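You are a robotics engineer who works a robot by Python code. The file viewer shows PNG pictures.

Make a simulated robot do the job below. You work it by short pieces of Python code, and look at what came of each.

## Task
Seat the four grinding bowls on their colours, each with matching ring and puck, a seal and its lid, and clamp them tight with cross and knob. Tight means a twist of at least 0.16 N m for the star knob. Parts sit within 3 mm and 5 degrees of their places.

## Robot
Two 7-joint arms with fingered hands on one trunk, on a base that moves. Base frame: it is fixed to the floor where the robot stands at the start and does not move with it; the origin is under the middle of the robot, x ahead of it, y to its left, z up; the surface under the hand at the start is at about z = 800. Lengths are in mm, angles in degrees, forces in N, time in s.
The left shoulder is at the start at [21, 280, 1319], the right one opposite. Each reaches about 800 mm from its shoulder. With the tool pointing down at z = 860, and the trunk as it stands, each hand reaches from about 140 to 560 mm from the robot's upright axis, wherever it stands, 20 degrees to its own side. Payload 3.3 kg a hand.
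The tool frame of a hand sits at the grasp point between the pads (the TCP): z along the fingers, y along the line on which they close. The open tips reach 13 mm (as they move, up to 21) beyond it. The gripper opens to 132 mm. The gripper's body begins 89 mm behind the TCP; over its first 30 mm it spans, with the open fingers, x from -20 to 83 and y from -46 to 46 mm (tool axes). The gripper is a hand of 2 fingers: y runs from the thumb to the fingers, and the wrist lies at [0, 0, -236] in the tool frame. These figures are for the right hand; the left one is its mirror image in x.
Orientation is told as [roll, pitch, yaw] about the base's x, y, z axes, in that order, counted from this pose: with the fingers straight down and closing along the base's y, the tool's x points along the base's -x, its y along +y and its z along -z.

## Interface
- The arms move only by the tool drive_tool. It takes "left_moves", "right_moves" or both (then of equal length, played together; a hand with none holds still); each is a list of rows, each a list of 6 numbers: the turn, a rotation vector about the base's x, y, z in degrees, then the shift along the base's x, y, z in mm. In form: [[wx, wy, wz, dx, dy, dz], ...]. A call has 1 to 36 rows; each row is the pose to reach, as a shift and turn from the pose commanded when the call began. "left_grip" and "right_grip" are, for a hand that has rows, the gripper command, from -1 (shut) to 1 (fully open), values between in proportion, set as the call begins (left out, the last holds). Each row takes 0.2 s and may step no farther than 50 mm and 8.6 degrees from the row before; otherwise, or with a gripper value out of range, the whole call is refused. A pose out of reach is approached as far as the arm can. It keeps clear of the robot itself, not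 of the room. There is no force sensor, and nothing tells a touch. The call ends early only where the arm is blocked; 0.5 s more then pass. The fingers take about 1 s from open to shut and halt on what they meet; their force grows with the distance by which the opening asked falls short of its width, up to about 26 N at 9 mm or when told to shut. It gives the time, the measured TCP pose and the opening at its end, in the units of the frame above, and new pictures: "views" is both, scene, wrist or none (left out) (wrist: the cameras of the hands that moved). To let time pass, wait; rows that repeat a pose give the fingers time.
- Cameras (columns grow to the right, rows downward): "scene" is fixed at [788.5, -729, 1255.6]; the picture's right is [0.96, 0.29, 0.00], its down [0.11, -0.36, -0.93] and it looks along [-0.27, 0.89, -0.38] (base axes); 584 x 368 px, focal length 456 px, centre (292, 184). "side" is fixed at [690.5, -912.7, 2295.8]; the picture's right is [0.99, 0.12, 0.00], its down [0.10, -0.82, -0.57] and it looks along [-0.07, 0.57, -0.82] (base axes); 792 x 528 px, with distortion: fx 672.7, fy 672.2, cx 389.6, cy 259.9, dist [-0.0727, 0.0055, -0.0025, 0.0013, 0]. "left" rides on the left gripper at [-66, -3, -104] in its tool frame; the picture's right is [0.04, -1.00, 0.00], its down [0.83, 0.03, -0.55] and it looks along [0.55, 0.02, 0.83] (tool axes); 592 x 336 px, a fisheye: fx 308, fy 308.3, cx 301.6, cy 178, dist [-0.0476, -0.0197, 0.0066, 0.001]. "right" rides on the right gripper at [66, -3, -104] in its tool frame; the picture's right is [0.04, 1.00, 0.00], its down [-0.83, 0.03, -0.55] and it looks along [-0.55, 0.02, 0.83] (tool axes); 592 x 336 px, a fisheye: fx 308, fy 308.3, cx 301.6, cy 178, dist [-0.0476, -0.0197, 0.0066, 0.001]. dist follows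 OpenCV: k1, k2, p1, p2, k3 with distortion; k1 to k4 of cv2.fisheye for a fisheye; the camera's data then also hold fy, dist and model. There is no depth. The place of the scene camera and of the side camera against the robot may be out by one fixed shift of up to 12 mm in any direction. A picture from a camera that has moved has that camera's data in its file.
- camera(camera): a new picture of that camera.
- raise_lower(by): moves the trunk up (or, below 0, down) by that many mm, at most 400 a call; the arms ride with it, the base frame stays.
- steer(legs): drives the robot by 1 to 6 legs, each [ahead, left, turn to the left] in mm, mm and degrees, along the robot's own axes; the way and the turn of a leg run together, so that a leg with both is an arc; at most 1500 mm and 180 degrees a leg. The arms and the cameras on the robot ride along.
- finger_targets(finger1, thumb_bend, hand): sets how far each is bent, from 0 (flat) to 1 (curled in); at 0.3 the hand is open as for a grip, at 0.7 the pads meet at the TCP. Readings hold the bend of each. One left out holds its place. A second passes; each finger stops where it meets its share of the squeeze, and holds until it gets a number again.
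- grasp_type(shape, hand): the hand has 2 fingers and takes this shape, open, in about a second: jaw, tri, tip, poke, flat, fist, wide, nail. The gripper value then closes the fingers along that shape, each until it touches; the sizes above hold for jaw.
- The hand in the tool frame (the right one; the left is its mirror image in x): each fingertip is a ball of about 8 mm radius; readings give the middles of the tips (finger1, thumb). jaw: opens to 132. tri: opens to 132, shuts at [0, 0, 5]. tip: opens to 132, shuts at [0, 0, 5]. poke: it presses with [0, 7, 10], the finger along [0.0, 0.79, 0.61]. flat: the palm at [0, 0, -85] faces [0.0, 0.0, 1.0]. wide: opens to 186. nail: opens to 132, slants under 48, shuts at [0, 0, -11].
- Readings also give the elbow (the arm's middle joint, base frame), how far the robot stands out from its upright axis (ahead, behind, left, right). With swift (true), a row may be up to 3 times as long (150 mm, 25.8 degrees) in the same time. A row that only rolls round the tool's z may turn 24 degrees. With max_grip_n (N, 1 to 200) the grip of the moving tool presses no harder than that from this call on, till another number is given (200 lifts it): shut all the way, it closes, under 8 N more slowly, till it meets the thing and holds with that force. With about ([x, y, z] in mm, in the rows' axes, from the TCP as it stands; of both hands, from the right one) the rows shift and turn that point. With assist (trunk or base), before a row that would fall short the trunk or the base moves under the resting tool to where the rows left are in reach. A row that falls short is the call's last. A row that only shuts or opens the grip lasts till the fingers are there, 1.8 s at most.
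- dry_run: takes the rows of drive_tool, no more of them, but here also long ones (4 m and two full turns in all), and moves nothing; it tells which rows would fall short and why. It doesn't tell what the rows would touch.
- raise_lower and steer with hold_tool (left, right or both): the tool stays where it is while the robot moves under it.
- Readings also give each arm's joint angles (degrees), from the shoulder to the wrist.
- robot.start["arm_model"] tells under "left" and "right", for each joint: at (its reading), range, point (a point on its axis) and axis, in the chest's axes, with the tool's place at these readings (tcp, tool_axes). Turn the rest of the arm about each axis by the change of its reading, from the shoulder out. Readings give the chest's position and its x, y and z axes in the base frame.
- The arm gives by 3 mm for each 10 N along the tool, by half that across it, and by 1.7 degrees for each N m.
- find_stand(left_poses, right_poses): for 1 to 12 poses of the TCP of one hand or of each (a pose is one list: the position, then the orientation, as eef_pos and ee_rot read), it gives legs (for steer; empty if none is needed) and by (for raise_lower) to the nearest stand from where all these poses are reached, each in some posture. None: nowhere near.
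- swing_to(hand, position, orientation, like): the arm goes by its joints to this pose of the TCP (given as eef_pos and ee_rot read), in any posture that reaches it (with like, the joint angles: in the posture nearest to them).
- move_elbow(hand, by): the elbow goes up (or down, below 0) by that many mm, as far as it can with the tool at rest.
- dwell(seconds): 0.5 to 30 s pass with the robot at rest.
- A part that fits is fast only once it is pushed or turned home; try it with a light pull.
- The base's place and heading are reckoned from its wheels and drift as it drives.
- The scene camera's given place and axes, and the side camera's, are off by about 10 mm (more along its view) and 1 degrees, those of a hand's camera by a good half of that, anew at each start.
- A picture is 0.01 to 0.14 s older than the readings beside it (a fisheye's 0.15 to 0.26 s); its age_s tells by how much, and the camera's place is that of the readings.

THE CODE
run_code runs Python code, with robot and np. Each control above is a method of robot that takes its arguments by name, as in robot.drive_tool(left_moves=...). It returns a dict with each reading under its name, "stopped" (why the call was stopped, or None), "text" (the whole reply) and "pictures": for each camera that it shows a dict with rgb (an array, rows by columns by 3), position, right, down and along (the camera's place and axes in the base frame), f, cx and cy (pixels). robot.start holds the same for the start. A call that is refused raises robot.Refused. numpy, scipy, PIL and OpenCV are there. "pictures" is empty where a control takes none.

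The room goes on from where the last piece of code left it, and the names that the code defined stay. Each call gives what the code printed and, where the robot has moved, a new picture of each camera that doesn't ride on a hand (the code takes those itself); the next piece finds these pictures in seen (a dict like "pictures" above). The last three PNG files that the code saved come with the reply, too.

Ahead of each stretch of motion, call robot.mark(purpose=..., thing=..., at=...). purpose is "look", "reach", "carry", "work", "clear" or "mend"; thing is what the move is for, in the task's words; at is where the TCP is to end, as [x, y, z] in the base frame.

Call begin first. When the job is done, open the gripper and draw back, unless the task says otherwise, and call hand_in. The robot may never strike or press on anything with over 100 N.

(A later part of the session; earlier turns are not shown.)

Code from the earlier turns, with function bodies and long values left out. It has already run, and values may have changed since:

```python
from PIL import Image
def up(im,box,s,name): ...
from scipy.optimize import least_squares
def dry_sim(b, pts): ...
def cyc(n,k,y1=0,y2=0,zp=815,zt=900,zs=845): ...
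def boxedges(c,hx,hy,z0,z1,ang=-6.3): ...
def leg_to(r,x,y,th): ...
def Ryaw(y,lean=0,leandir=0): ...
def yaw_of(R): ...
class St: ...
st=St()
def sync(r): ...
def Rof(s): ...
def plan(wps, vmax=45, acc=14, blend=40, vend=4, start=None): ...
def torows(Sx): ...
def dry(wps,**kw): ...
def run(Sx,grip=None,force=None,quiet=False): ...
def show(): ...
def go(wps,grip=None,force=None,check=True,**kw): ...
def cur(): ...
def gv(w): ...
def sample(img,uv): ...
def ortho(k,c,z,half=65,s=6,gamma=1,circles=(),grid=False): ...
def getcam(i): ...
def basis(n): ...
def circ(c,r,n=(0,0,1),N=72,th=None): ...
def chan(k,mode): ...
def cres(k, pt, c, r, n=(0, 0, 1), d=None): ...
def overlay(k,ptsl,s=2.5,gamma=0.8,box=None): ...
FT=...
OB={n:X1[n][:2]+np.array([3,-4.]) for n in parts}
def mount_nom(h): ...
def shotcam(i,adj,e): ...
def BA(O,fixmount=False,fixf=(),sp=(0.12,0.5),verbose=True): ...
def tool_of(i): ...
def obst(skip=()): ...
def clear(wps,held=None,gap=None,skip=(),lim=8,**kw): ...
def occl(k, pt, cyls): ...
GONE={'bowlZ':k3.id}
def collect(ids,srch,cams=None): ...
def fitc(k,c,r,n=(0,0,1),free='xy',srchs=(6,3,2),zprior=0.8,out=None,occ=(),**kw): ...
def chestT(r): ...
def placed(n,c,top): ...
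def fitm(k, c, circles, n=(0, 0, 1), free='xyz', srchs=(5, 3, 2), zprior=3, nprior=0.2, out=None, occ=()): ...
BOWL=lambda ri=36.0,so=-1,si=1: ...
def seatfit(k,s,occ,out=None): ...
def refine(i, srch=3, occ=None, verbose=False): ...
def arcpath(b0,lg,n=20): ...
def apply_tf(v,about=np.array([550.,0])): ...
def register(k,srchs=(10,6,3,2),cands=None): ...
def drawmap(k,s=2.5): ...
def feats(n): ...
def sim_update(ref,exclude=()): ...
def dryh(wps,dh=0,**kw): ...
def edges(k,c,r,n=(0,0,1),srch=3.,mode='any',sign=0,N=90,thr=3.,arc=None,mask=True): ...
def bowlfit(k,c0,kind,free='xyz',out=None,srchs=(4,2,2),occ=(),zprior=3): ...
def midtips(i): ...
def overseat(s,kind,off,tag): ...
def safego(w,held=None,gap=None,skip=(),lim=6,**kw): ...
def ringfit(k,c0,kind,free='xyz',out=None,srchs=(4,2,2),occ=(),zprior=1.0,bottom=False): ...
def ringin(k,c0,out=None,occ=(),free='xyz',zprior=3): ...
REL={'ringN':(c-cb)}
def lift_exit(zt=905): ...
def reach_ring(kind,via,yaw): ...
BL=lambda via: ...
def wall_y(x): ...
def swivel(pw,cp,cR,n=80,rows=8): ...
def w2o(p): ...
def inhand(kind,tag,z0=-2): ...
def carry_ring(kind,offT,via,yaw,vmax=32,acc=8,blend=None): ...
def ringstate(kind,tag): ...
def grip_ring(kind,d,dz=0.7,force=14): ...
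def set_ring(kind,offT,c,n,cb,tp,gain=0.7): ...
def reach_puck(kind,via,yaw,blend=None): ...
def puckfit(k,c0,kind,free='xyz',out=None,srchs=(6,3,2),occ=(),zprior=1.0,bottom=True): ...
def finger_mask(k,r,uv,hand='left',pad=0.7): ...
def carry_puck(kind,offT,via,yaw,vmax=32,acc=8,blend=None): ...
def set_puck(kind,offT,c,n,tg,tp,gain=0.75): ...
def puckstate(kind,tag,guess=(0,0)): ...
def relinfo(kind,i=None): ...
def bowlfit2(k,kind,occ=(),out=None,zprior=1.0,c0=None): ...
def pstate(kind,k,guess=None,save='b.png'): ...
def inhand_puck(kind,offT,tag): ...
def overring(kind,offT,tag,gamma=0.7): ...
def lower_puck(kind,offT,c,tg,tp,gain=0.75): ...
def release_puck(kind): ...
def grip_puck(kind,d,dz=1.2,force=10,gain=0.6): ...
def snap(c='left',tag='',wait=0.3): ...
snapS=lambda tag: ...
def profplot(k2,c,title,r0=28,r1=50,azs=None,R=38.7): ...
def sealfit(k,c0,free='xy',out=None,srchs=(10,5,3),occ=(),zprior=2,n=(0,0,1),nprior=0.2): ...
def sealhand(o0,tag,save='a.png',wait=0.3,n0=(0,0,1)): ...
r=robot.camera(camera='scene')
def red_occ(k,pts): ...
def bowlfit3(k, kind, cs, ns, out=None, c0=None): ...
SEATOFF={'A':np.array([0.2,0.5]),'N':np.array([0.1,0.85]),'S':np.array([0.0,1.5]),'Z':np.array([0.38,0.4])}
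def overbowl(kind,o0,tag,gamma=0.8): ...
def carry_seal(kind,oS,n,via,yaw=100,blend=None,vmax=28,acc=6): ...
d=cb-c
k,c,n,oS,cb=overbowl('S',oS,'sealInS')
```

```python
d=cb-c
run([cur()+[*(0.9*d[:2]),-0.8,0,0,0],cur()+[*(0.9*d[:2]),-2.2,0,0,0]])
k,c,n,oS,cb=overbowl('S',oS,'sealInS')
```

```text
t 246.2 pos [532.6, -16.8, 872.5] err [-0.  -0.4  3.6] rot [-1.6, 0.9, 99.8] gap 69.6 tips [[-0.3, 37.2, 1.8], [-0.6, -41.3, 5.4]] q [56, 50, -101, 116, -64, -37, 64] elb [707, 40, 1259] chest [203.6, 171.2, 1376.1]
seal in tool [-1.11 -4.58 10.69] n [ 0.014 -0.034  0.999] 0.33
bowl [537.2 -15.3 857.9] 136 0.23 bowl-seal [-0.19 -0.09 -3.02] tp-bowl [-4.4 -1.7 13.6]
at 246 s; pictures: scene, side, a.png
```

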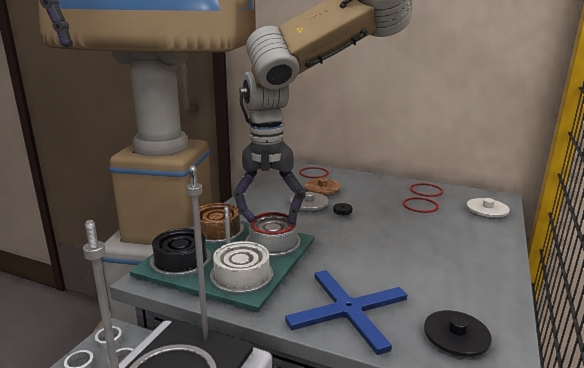

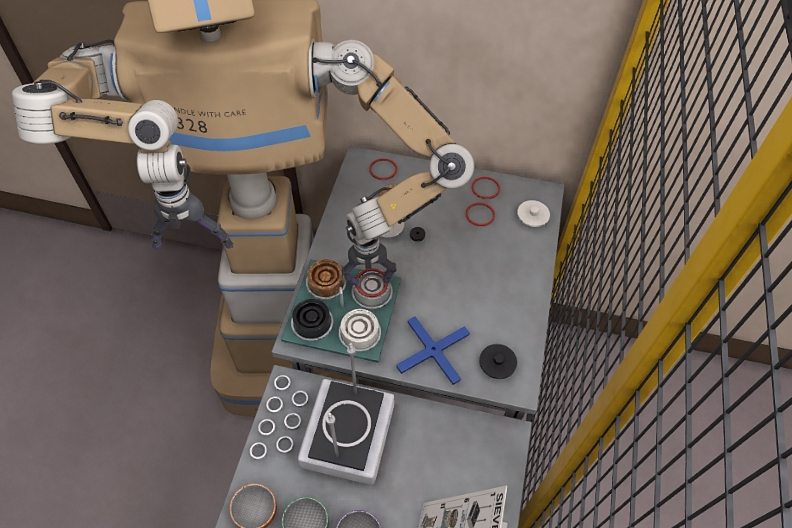

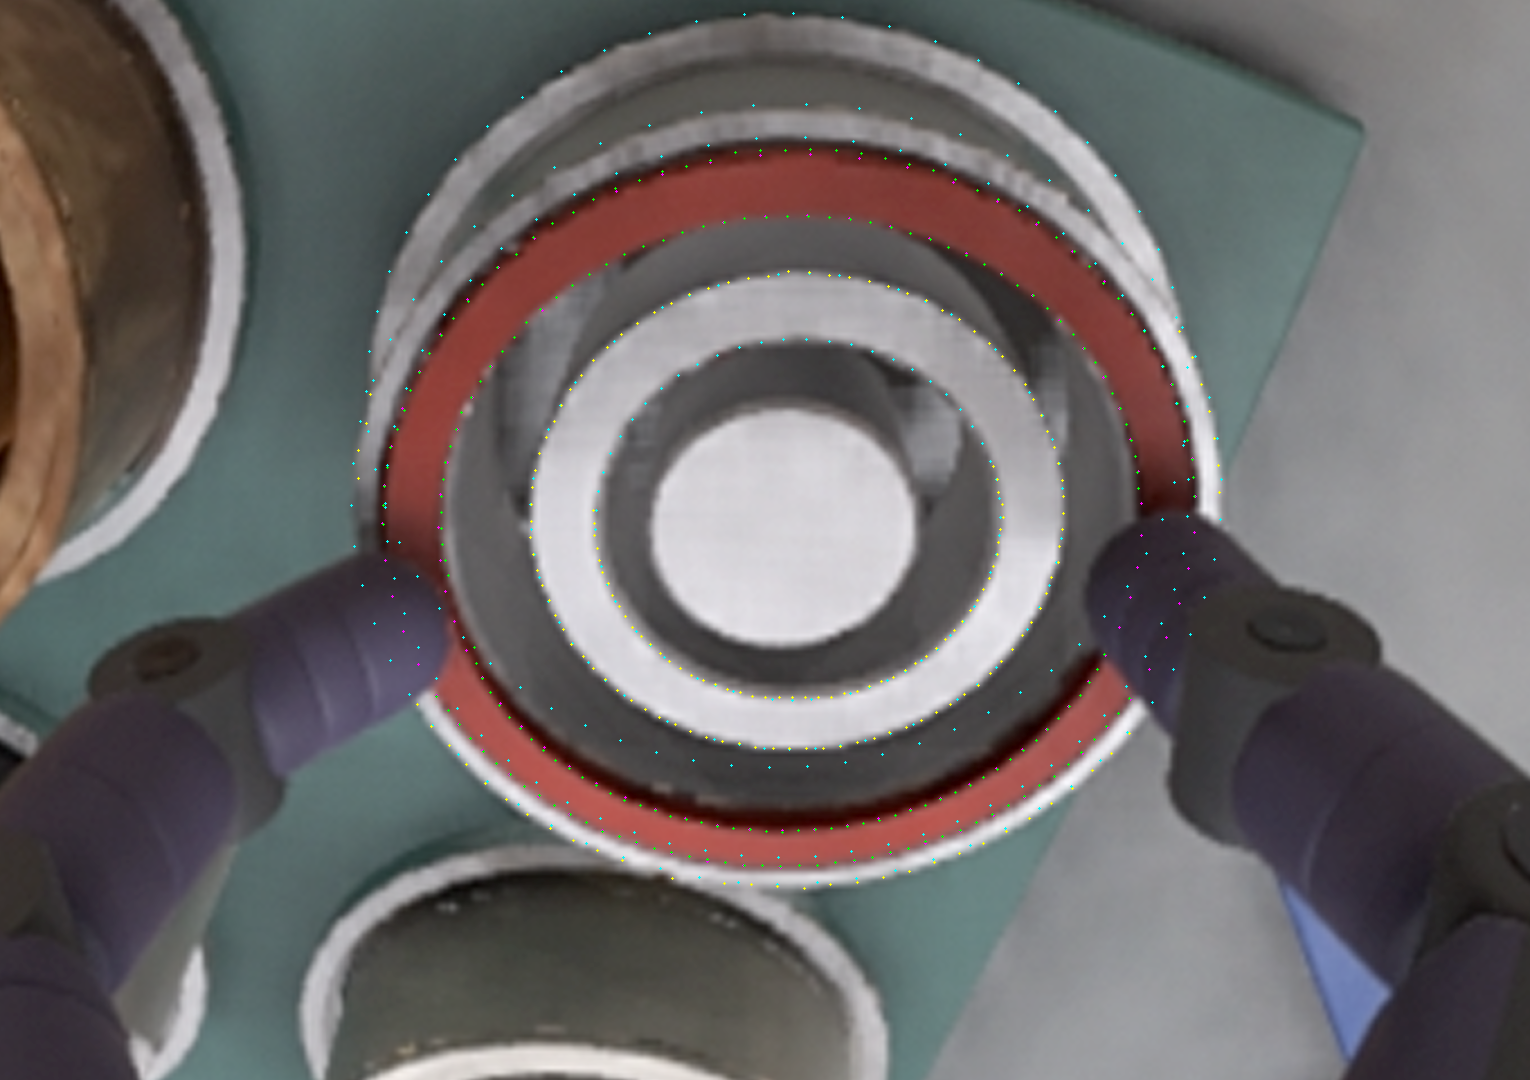

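```python
def sealstate(kind,tag,save='a.png'):
    k=snap(tag=tag); out=[]; tp,tR=tool_of(k.id)
    c,n,e=sealfit(k,[*OB['bowl'+kind+'_p'],859],free='xyzn',zprior=10,out=out,srchs=(6,3))
    cb,sc,eb=bowlfit3(k,kind,c,n,out=out); print('seal-bowl',(c-cb).round(2),'n',n.round(3),e,'bowl',cb.round(1),sc,eb)
    if save: Image.fromarray(overlay(k,out,s=4.5,gamma=0.8,box=(130,20,470,260))).save(save)
    return k,c,n,cb
robot.mark(purpose='clear',thing='seal',at=[*st.p[:2],900])
run([cur()],grip=gv(91))
k,c,n,cb=sealstate('S','sealRelS')
```

```text
t 247.6 pos [533.2, -17.2, 871.5] err [ 0.6 -0.8  2.6] rot [-1.5, 0.8, 99.7] gap 92.5 tips [[0.0, 53.8, 6.0], [-0.1, -53.8, 4.9]] q [56, 51, -101, 116, -64, -36, 63] elb [706, 41, 1256] chest [203.6, 171.2, 1376.1]
seal-bowl [-0.72 -0.51  0.28] n [-0.003  0.008  1.   ] 0.31 bowl [538.1 -13.7 858.6] 153 0.21
at 248 s; pictures: scene, side, a.png
```

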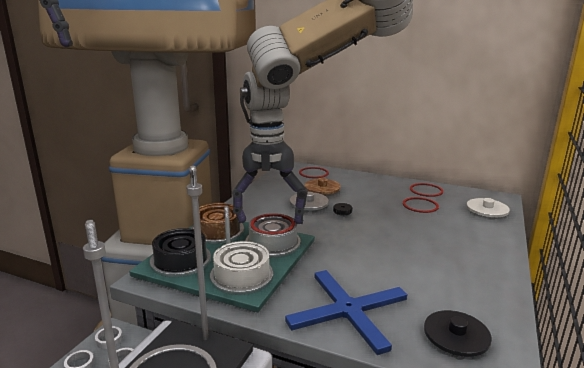

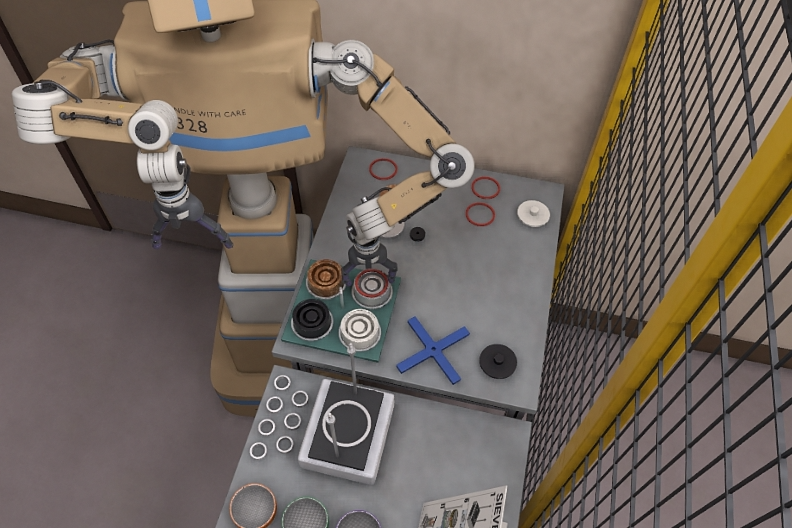

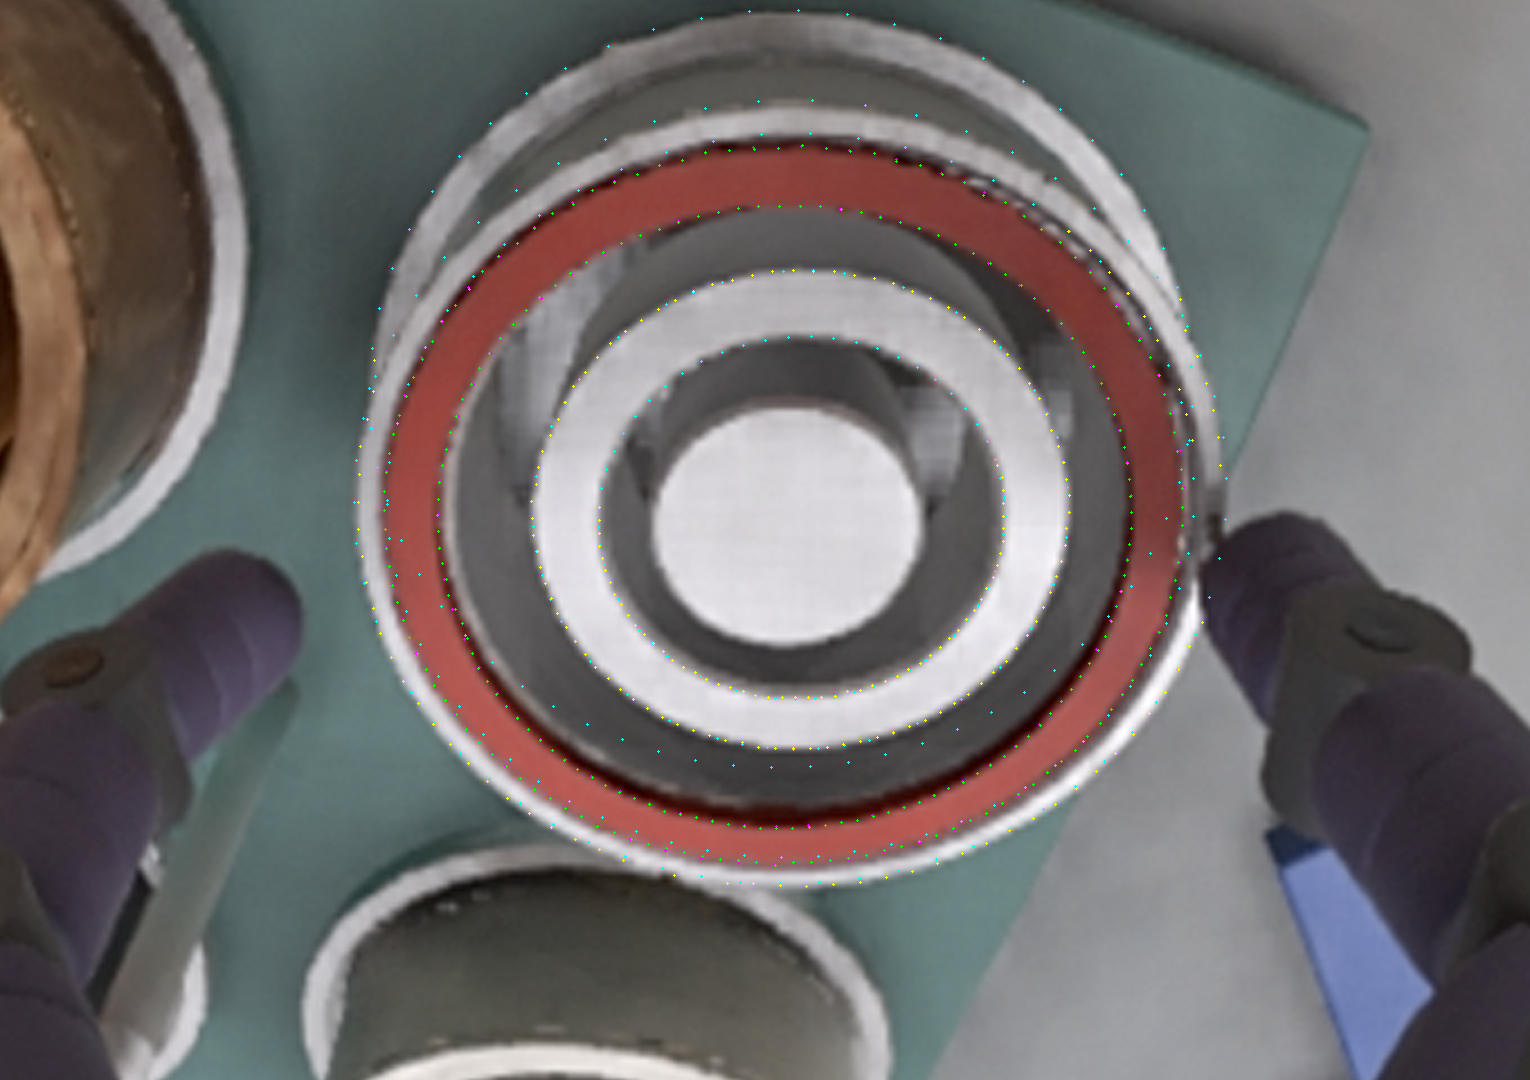

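```python
def reach_seal(name,via,yaw,blend):
    p=OB[name]; robot.mark(purpose='reach',thing='seal',at=[*p,813])
    safego(via+[(*p,832,yaw)],gap=92,skip=[m for m in OB if m.endswith('_p') and np.linalg.norm(OB[m]-st.p[:2])<10]+[name],blend=blend,lim=5)
    k=snap(tag='hover'+name); tp,tR=tool_of(k.id); out=[]
    c,n,e=sealfit(k,[*p,804.5],free='xyz',zprior=10,out=out); d=c-tp; print(c.round(2),e,'seal in tool',(tR.T@d).round(2))
    Image.fromarray(overlay(k,out,s=2.5)).save('a.png'); return k,c,d
def grip_seal(name,d):
    t=st.p[:2]+0.65*d[:2]; z=st.p[2]+d[2]+9.1; y=st.yaw; assert 808<z<816, z
    go([(*t,z+8,y),(*t,z,y)],vmax=8,acc=4,vend=2)
    k,c,n,o,_=sealhand([0,0,11],'at'+name,save=None)
    if abs(o[0])>2.0 or abs(o[1])>3: print('OFF'); return None
    if o[2]>12.3: run([cur()+[0,0,-(o[2]-10),0,0,0]])
    run([cur()],grip=-1,force=6)
    k,c,n,o,_=sealhand([0,0,10],'grip'+name,save='b.png',wait=0.4)
    assert st.r['left_finger_gap']>60
    robot.mark(purpose='carry',thing='seal',at=[*st.p[:2],826])
    run([cur()+[0,0,z_,0,0,0] for z_ in (2,5,9,13)])
    k,c,n,o,_=sealhand([0,-2,13],'lift'+name,save='c.png')
    if o[2]<16: GONE[name]=k.id; del OB[name]
    return n,o
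k,c,d=reach_seal('seal2',[(*st.p[:2],897,100),(690,90,897,108),(795,255,870,115)],115,[20,70,40])
res=grip_seal('seal2',d)
```

```text
t 250.8 pos [814.7, 279.7, 834.0] err [ 0.9 -0.8  2. ] rot [-0.2, -0.1, 114.8] gap 92.3 tips [[0.0, 53.8, 6.0], [-0.1, -53.8, 4.9]] q [26, 86, -134, 83, 18, 3, 22] elb [770, 220, 1330] chest [203.8, 172.7, 1372.7]
[814.99 281.58 802.57] 0.23 seal in tool [-1.94 -1.35 31.02]
t 252.0 pos [815.0, 281.3, 813.3] err [ 0.9 -0.8  3.2] rot [0.3, -0.2, 115.0] gap 92.1 tips [[0.4, 54.8, 5.2], [-0.1, -53.8, 4.9]] q [17, 81, -129, 76, 21, 5, 26] elb [764, 212, 1307] chest [203.0, 171.7, 1372.3]
seal in tool [0.07 1.26 9.39] n [0.005 0.011 1.   ] 0.27
t 252.7 pos [815.3, 280.9, 812.9] err [ 1.2 -1.2  2.8] rot [0.0, -0.1, 114.8] gap 86.4 tips [[0.5, 52.3, 5.8], [-0.4, -51.2, 4.9]] q [17, 81, -129, 76, 21, 4, 26] elb [764, 212, 1307] chest [203.0, 171.8, 1372.3]
seal in tool [0.6  1.77 8.76] n [-0.002  0.008  1.   ] 0.28
t 254.0 pos [814.9, 283.1, 825.1] err [0.8 1.  2. ] rot [-0.1, -0.1, 114.8] gap 67.6 tips [[-0.2, 34.3, -7.9], [0.6, -52.9, 4.7]] q [19, 84, -128, 80, 19, 4, 24] elb [768, 217, 1317] chest [205.0, 172.8, 1371.8]
seal in tool [ 1.58 -0.71 20.88] n [0.    0.007 1.   ] 0.24
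at 255 s; pictures: scene, side, a.png, b.png, c.png
```

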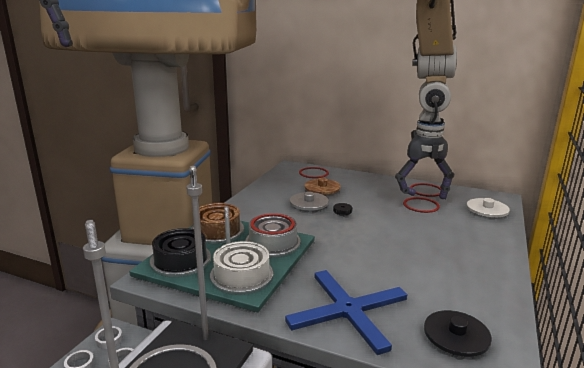

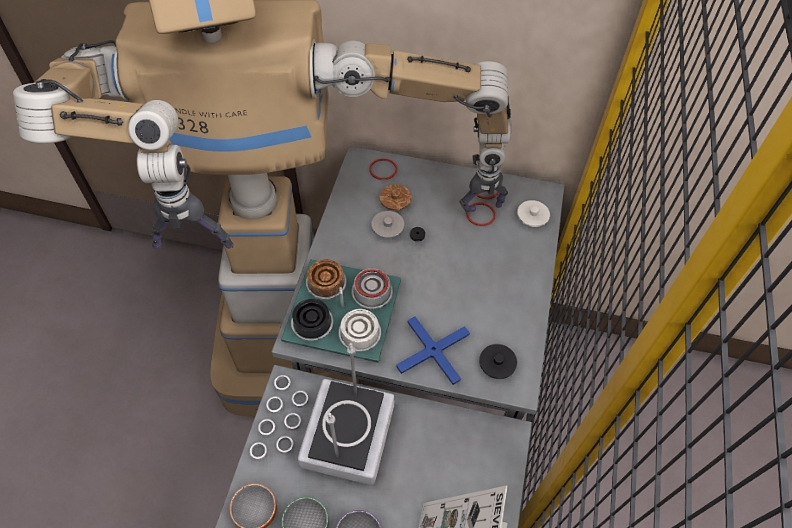

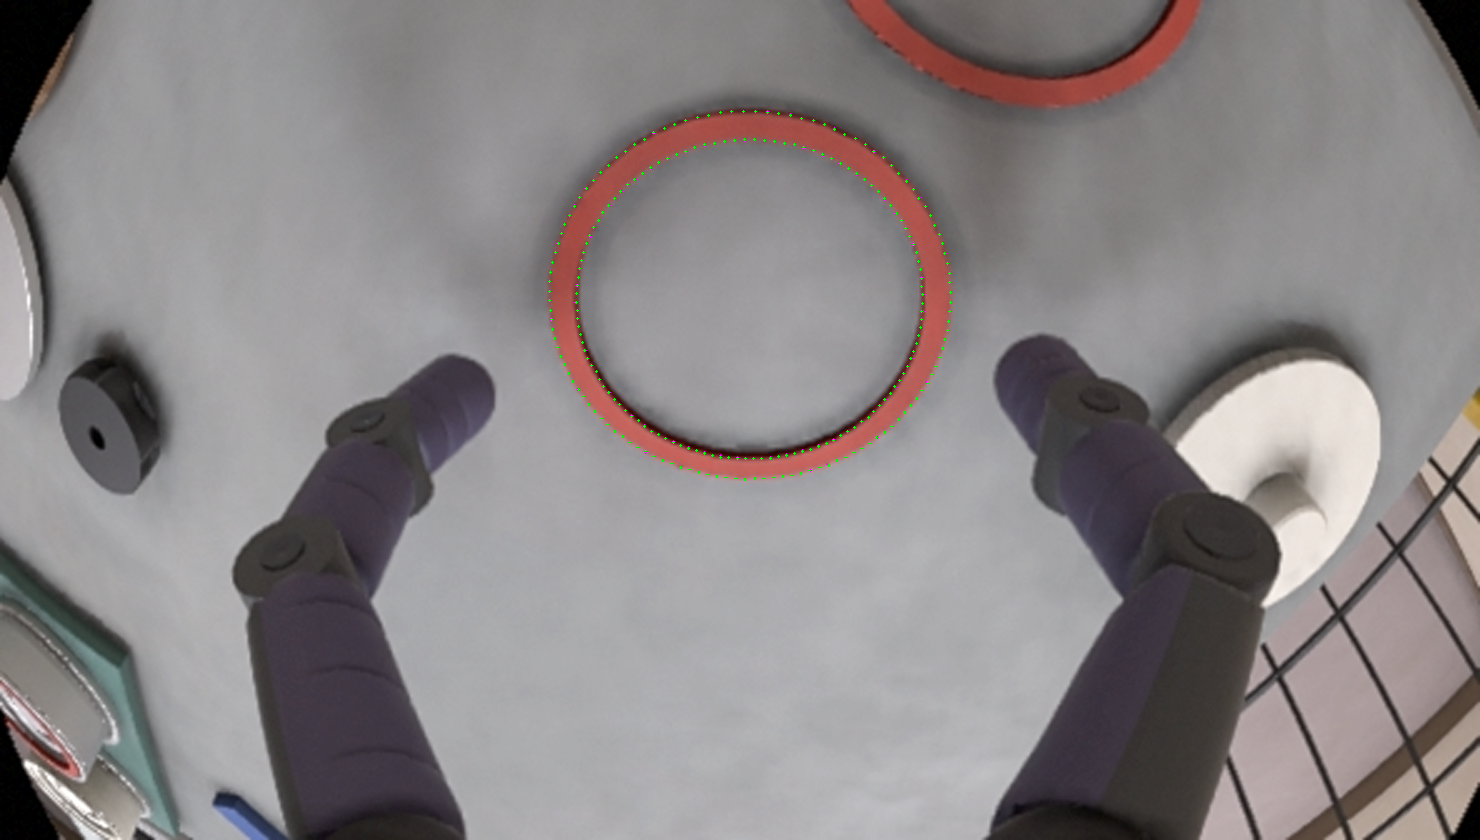

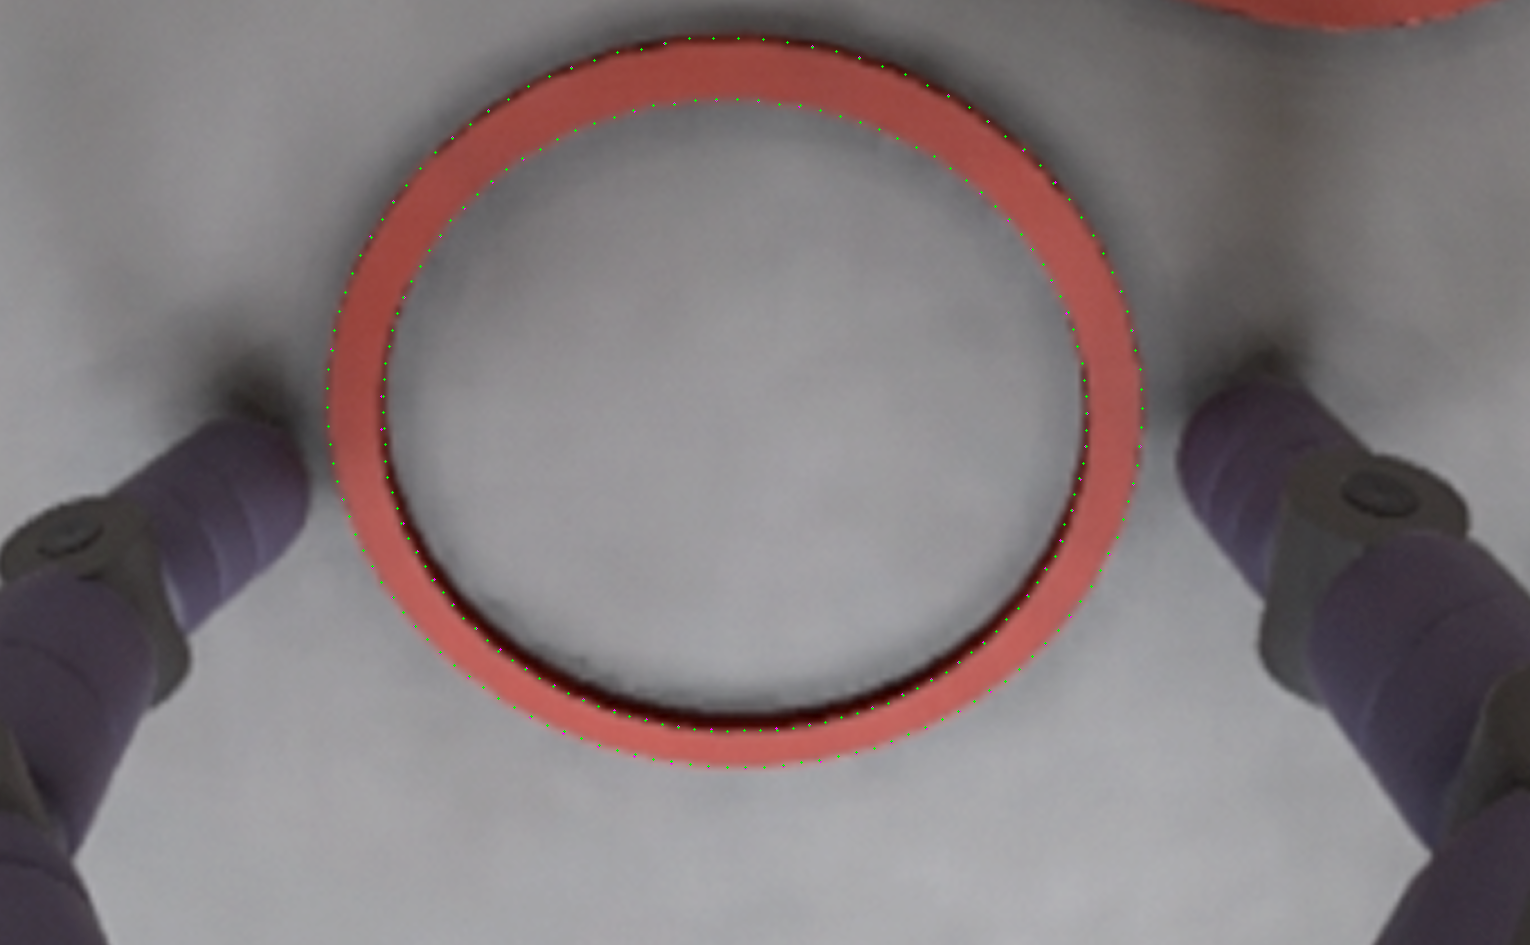

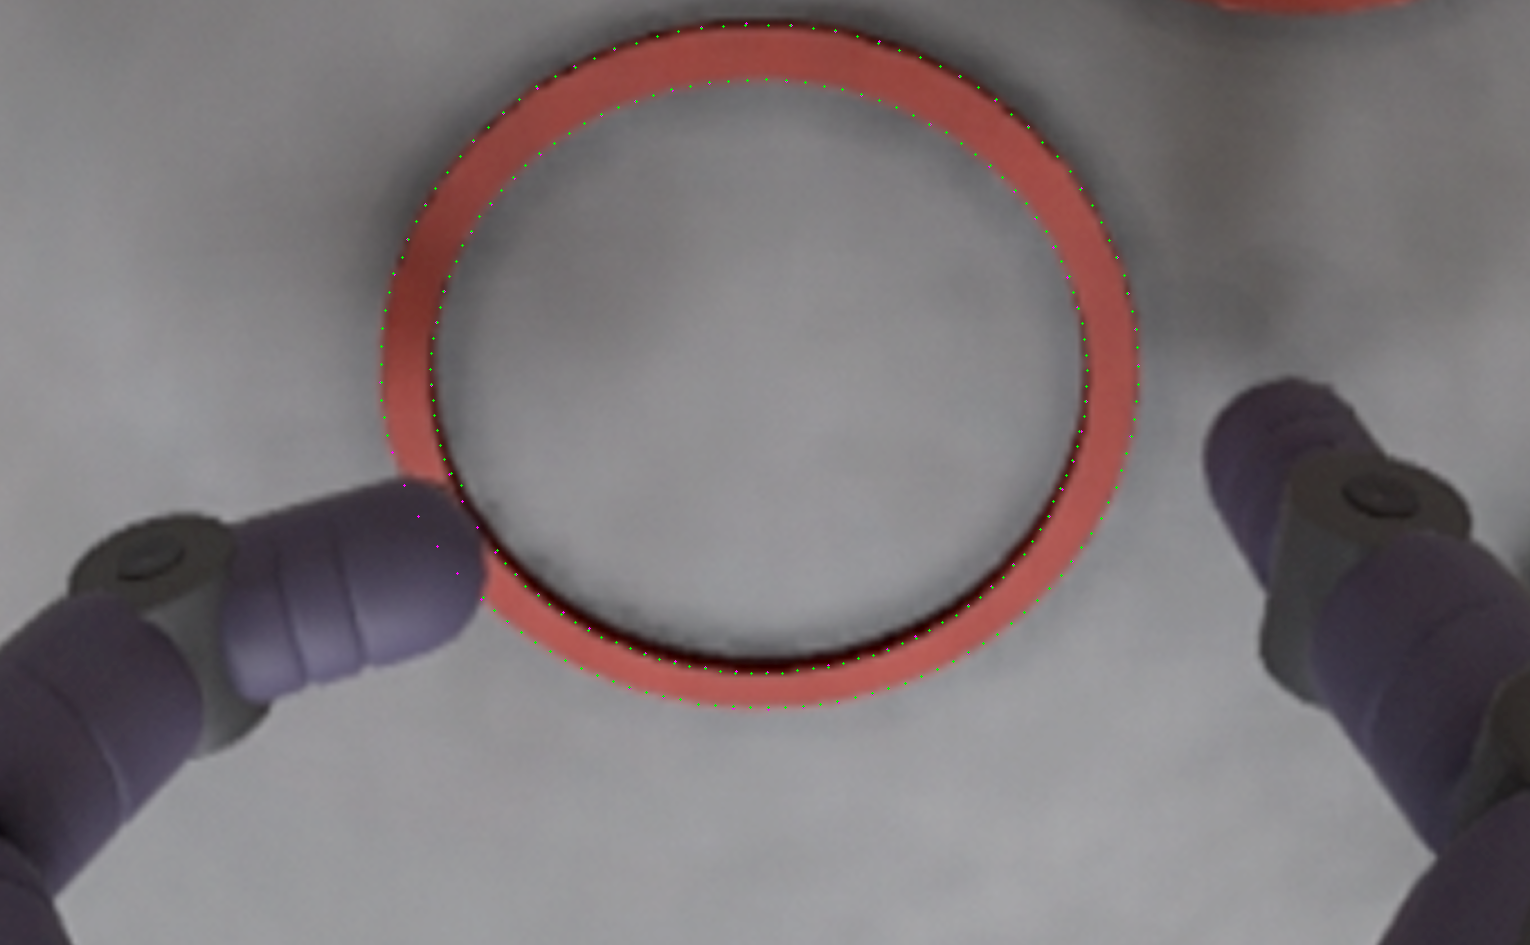

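```python
n,o=res
robot.mark(purpose='mend',thing='seal',at=[*st.p[:2],813])
dxy=(Rof(cur())@o)[:2]; z=st.p[2]-(o[2]-11.3); t=st.p[:2]+0.5*dxy; print(z)
run([cur()],grip=gv(90),quiet=True)
go([(*t,z+4,115),(*t,z,115)],vmax=5,acc=3,vend=2)
k,c,n,o,_=sealhand([0,0,11],'atseal2b',save='a.png')
```

```text
813.5008569194521
t 256.6 pos [814.8, 282.1, 815.7] err [0.  0.6 2.2] rot [0.0, -0.1, 114.8] gap 87.9 tips [[0.0, 53.3, 5.6], [0.6, -52.9, 4.7]] q [17, 82, -128, 77, 21, 4, 26] elb [766, 215, 1307] chest [204.9, 172.8, 1371.8]
seal in tool [ 1.45 -0.32 11.95] n [-0.003  0.008  1.   ] 0.25
at 257 s; pictures: scene, side, a.png
```

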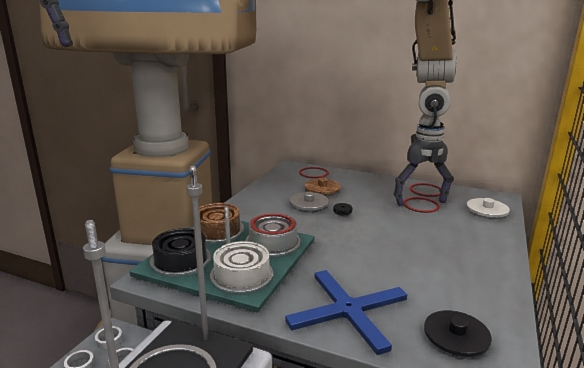

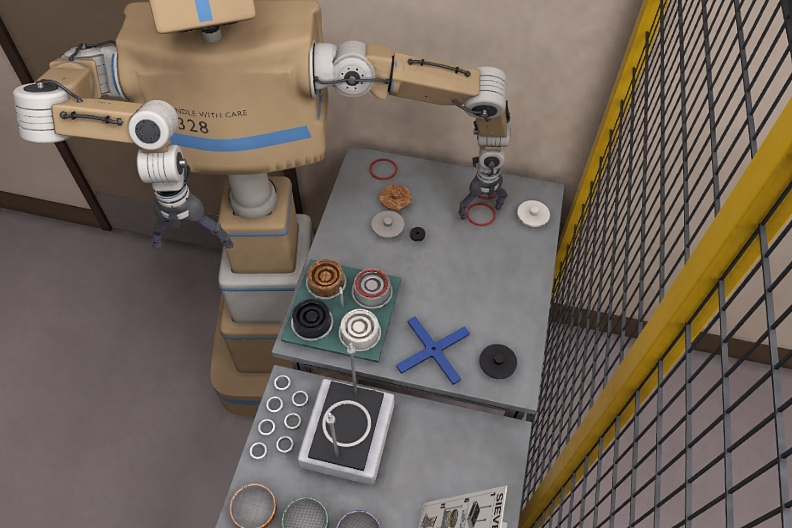

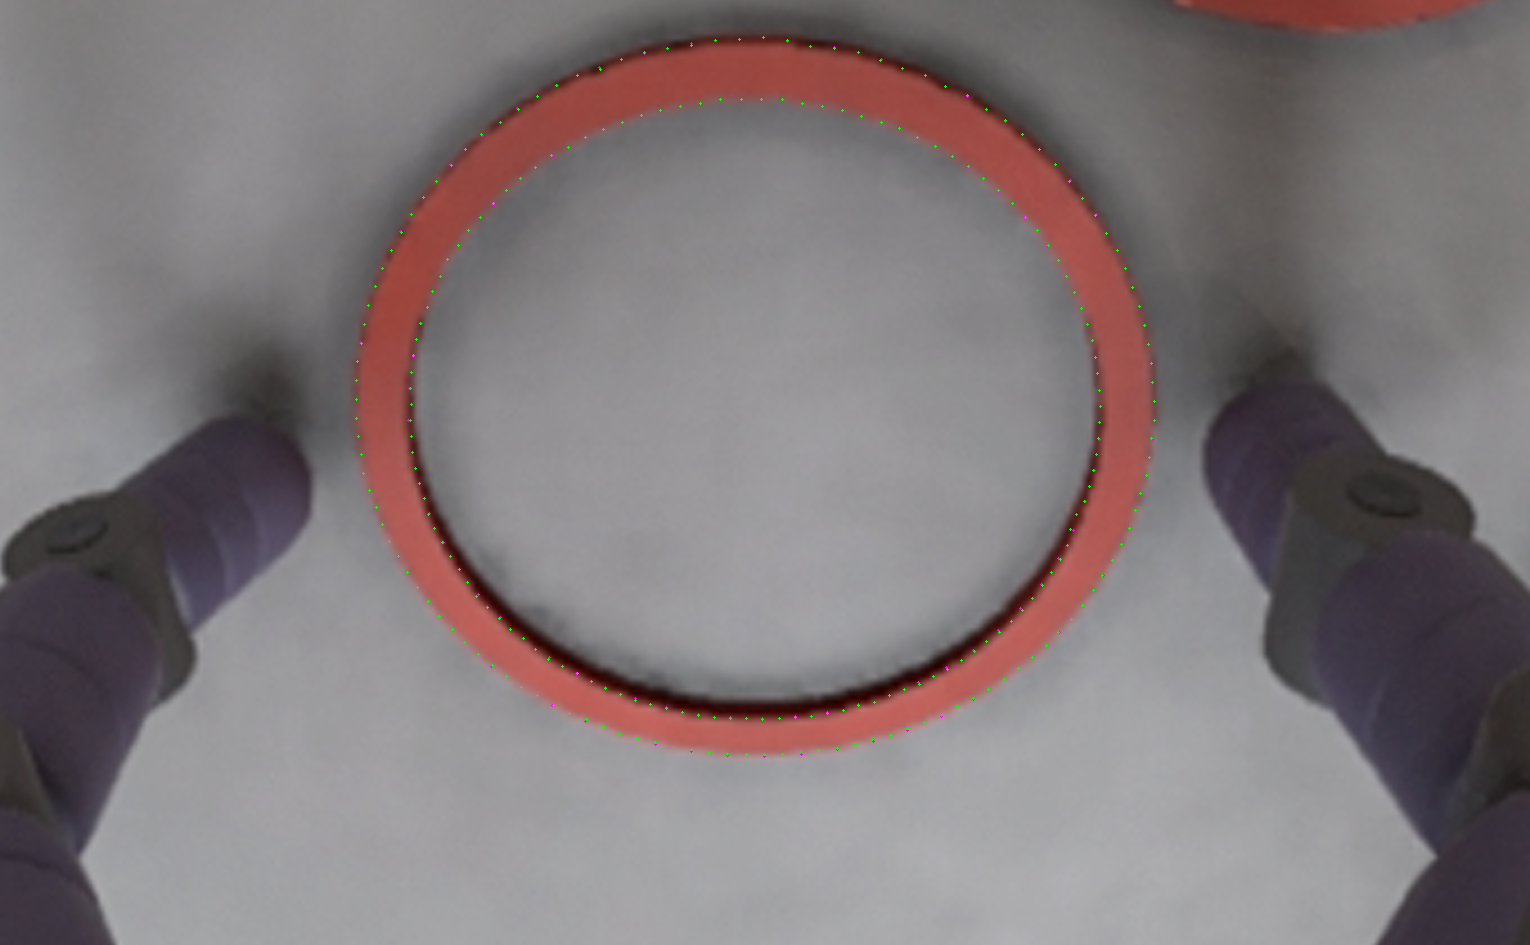

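```python
def close_seal(name):
    run([cur()],grip=-1,force=7)
    k,c,n,o,_=sealhand([0,0,10],'grip'+name,save='b.png',wait=0.4)
    if not 64<st.r['left_finger_gap']<80: print('not lifted'); return None
    robot.mark(purpose='carry',thing='seal',at=[*st.p[:2],826])
    run([cur()+[0,0,z_,0,0,0] for z_ in (2,5,9,13)])
    k,c,n,o,_=sealhand([0,-2,13],'lift'+name,save='c.png')
    if o[2]<16: GONE[name]=k.id; del OB[name]
    return n,o
run([cur()+[0.3,-0.7,-1.1,0,0,0]])
k,c,n,o,_=sealhand([0,0,11],'atseal2c',save=None)
res=close_seal('seal2')
```

```text
t 257.3 pos [815.6, 281.9, 814.4] err [0.5 1.1 2. ] rot [-0.1, -0.1, 114.8] gap 87.9 tips [[0.0, 53.3, 5.6], [0.6, -52.9, 4.7]] q [17, 82, -128, 77, 21, 4, 26] elb [764, 215, 1306] chest [204.9, 172.7, 1371.8]
seal in tool [ 0.76 -0.47 10.17] n [-0.002  0.005  1.   ] 0.26
t 258.4 pos [816.1, 280.8, 814.7] err [ 1.  -0.   2.3] rot [0.0, -0.1, 114.8] gap 74.1 tips [[0.4, 42.5, 3.8], [0.1, -47.3, 4.8]] q [17, 82, -128, 77, 21, 4, 26] elb [764, 215, 1306] chest [204.7, 172.7, 1371.8]
seal in tool [ 0.7  -0.42  9.81] n [-0.001  0.008  1.   ] 0.3
t 259.7 pos [815.8, 281.2, 825.6] err [0.7 0.4 0.2] rot [-0.1, -0.1, 114.8] gap 68.0 tips [[1.3, 36.0, -0.2], [0.1, -42.5, 4.8]] q [18, 84, -128, 80, 19, 4, 24] elb [766, 219, 1322] chest [205.0, 172.8, 1371.8]
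seal in tool [ 0.95 -5.59  9.47] n [0.048 0.039 0.998] 0.29
at 260 s; pictures: scene, side, b.png, c.png
```

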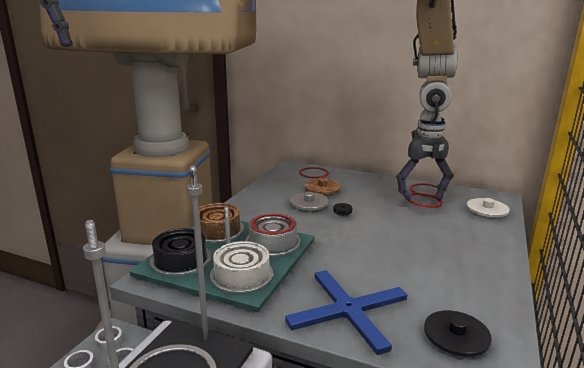

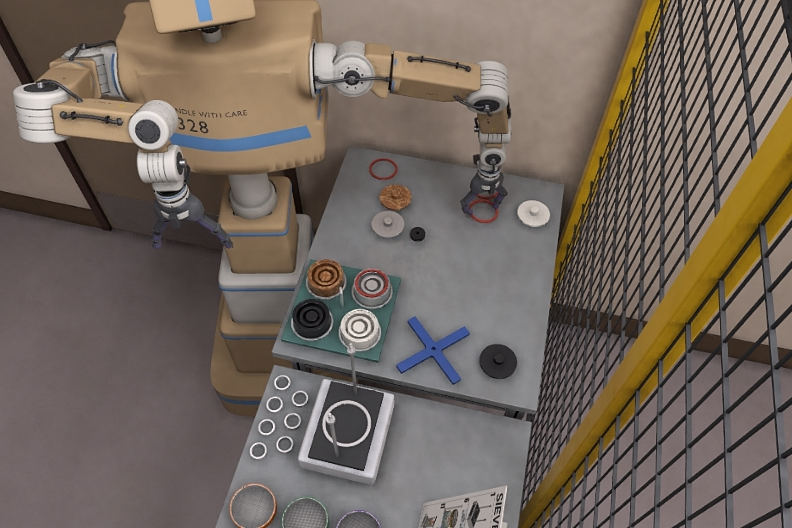

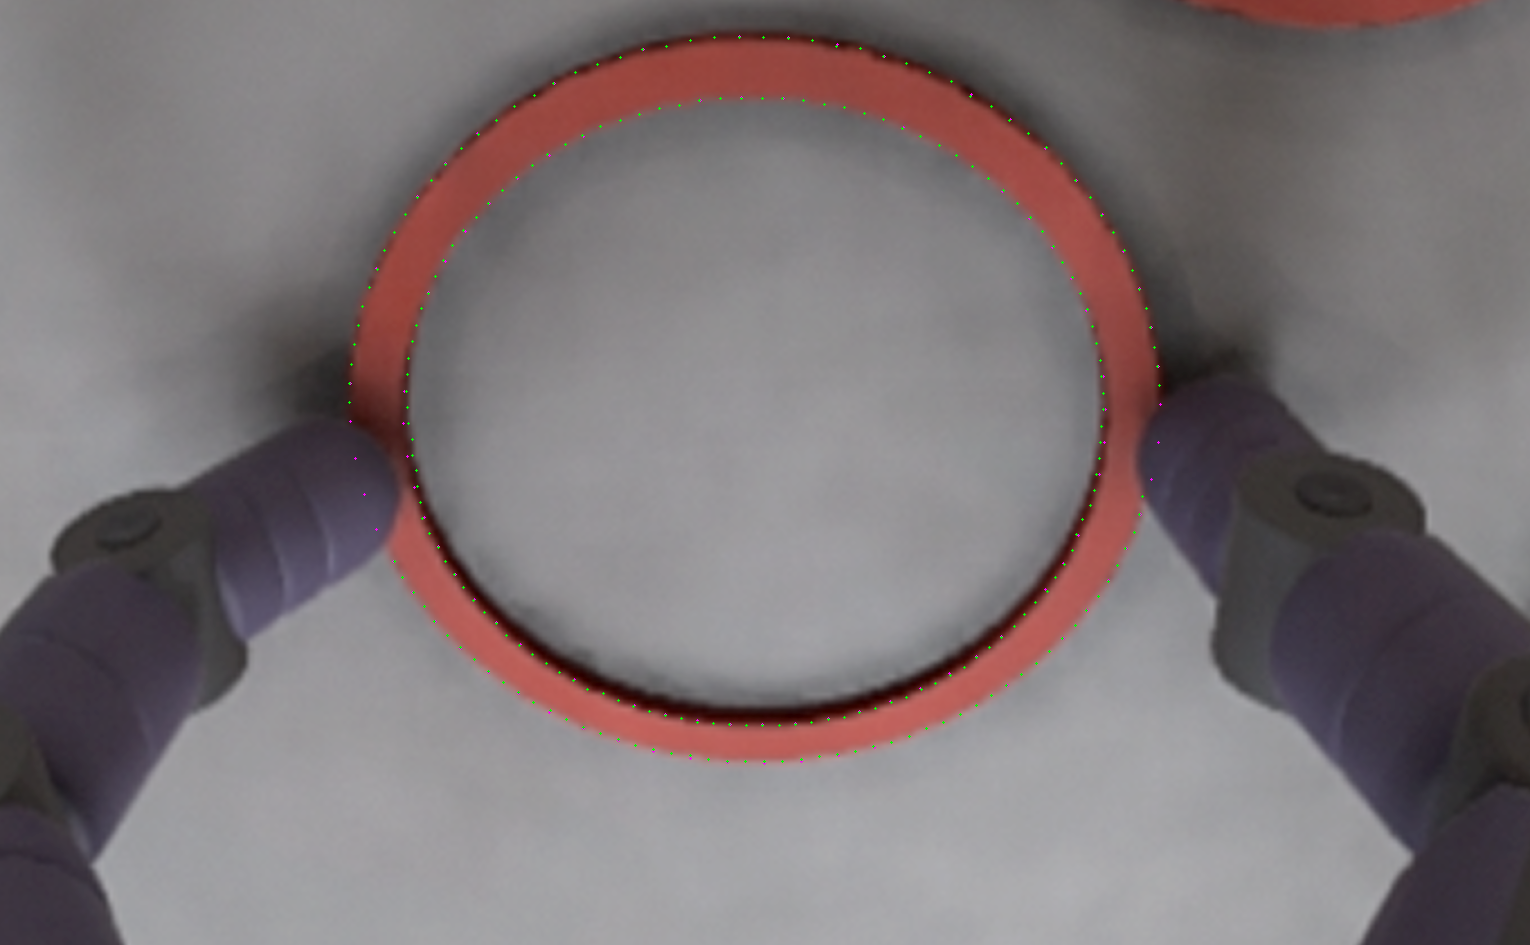

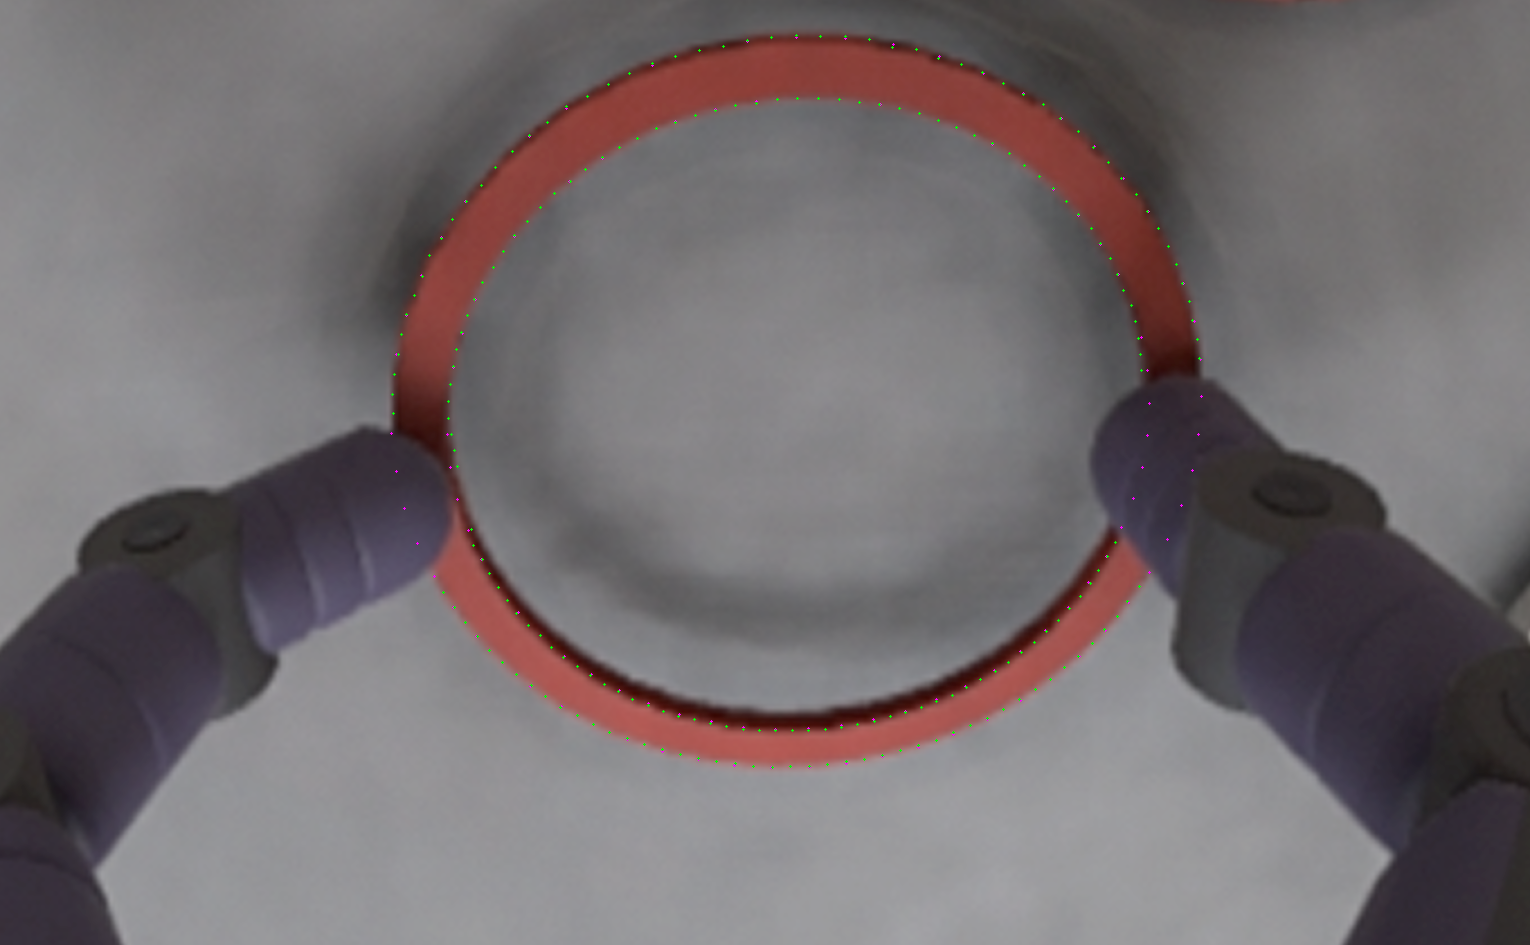

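```python
n,oS=res
k,c,n,oS,cb=carry_seal('Z',oS,n,[(800,255,880,113),(640,-50,890,100)],blend=[30,70,15],vmax=30,acc=6)
def lower_seal(kind,oS,c,cb,h=4.6,gain=0.6):
    d=cb-c; dz=d[2]+h; assert np.linalg.norm(d[:2])<7 and -14<dz<0
    run([cur()+[*(gain*d[:2]),f*dz,0,0,0] for f in (0.45,0.82,1.0)])
    return overbowl(kind,oS,'sealIn'+kind)
k,c,n,oS,cb=lower_seal('Z',oS,c,cb)
```

```text
t 265.0 pos [516.4, -138.9, 879.2] err [1.6 0.1 2.6] rot [-3.1, -0.9, 99.9] gap 0.2 tips [[0.6, 3.9, -10.9], [-0.3, -7.5, -11.7]] q [66, 34, -99, 88, -70, -20, 57] elb [648, -34, 1266] chest [202.6, 170.5, 1372.6]
few points
few points
seal in tool [ 0.95 -5.59  9.47] n [0. 0. 1.] 9
bowl [ 522.9 -140.4  857.9] 62 0.29 bowl-seal [ -0.5   -1.64 -11.53] tp-bowl [-5.7  1.4 20.7]
t 265.8 pos [516.1, -140.7, 871.8] err [ 1.6 -0.7  2.2] rot [-3.1, -0.8, 99.9] gap 0.2 tips [[0.6, 3.9, -10.9], [-0.3, -7.5, -11.7]] q [66, 33, -99, 87, -69, -20, 56] elb [640, -32, 1264] chest [202.5, 170.4, 1372.6]
few points
few points
seal in tool [ 0.95 -5.59  9.47] n [0. 0. 1.] 9
bowl [ 521.8 -140.3  857.5] 70 0.37 bowl-seal [ 0.11  0.27 -6.02] tp-bowl [-6.3 -0.5 15.2]
at 266 s; pictures: scene, side, a.png
```

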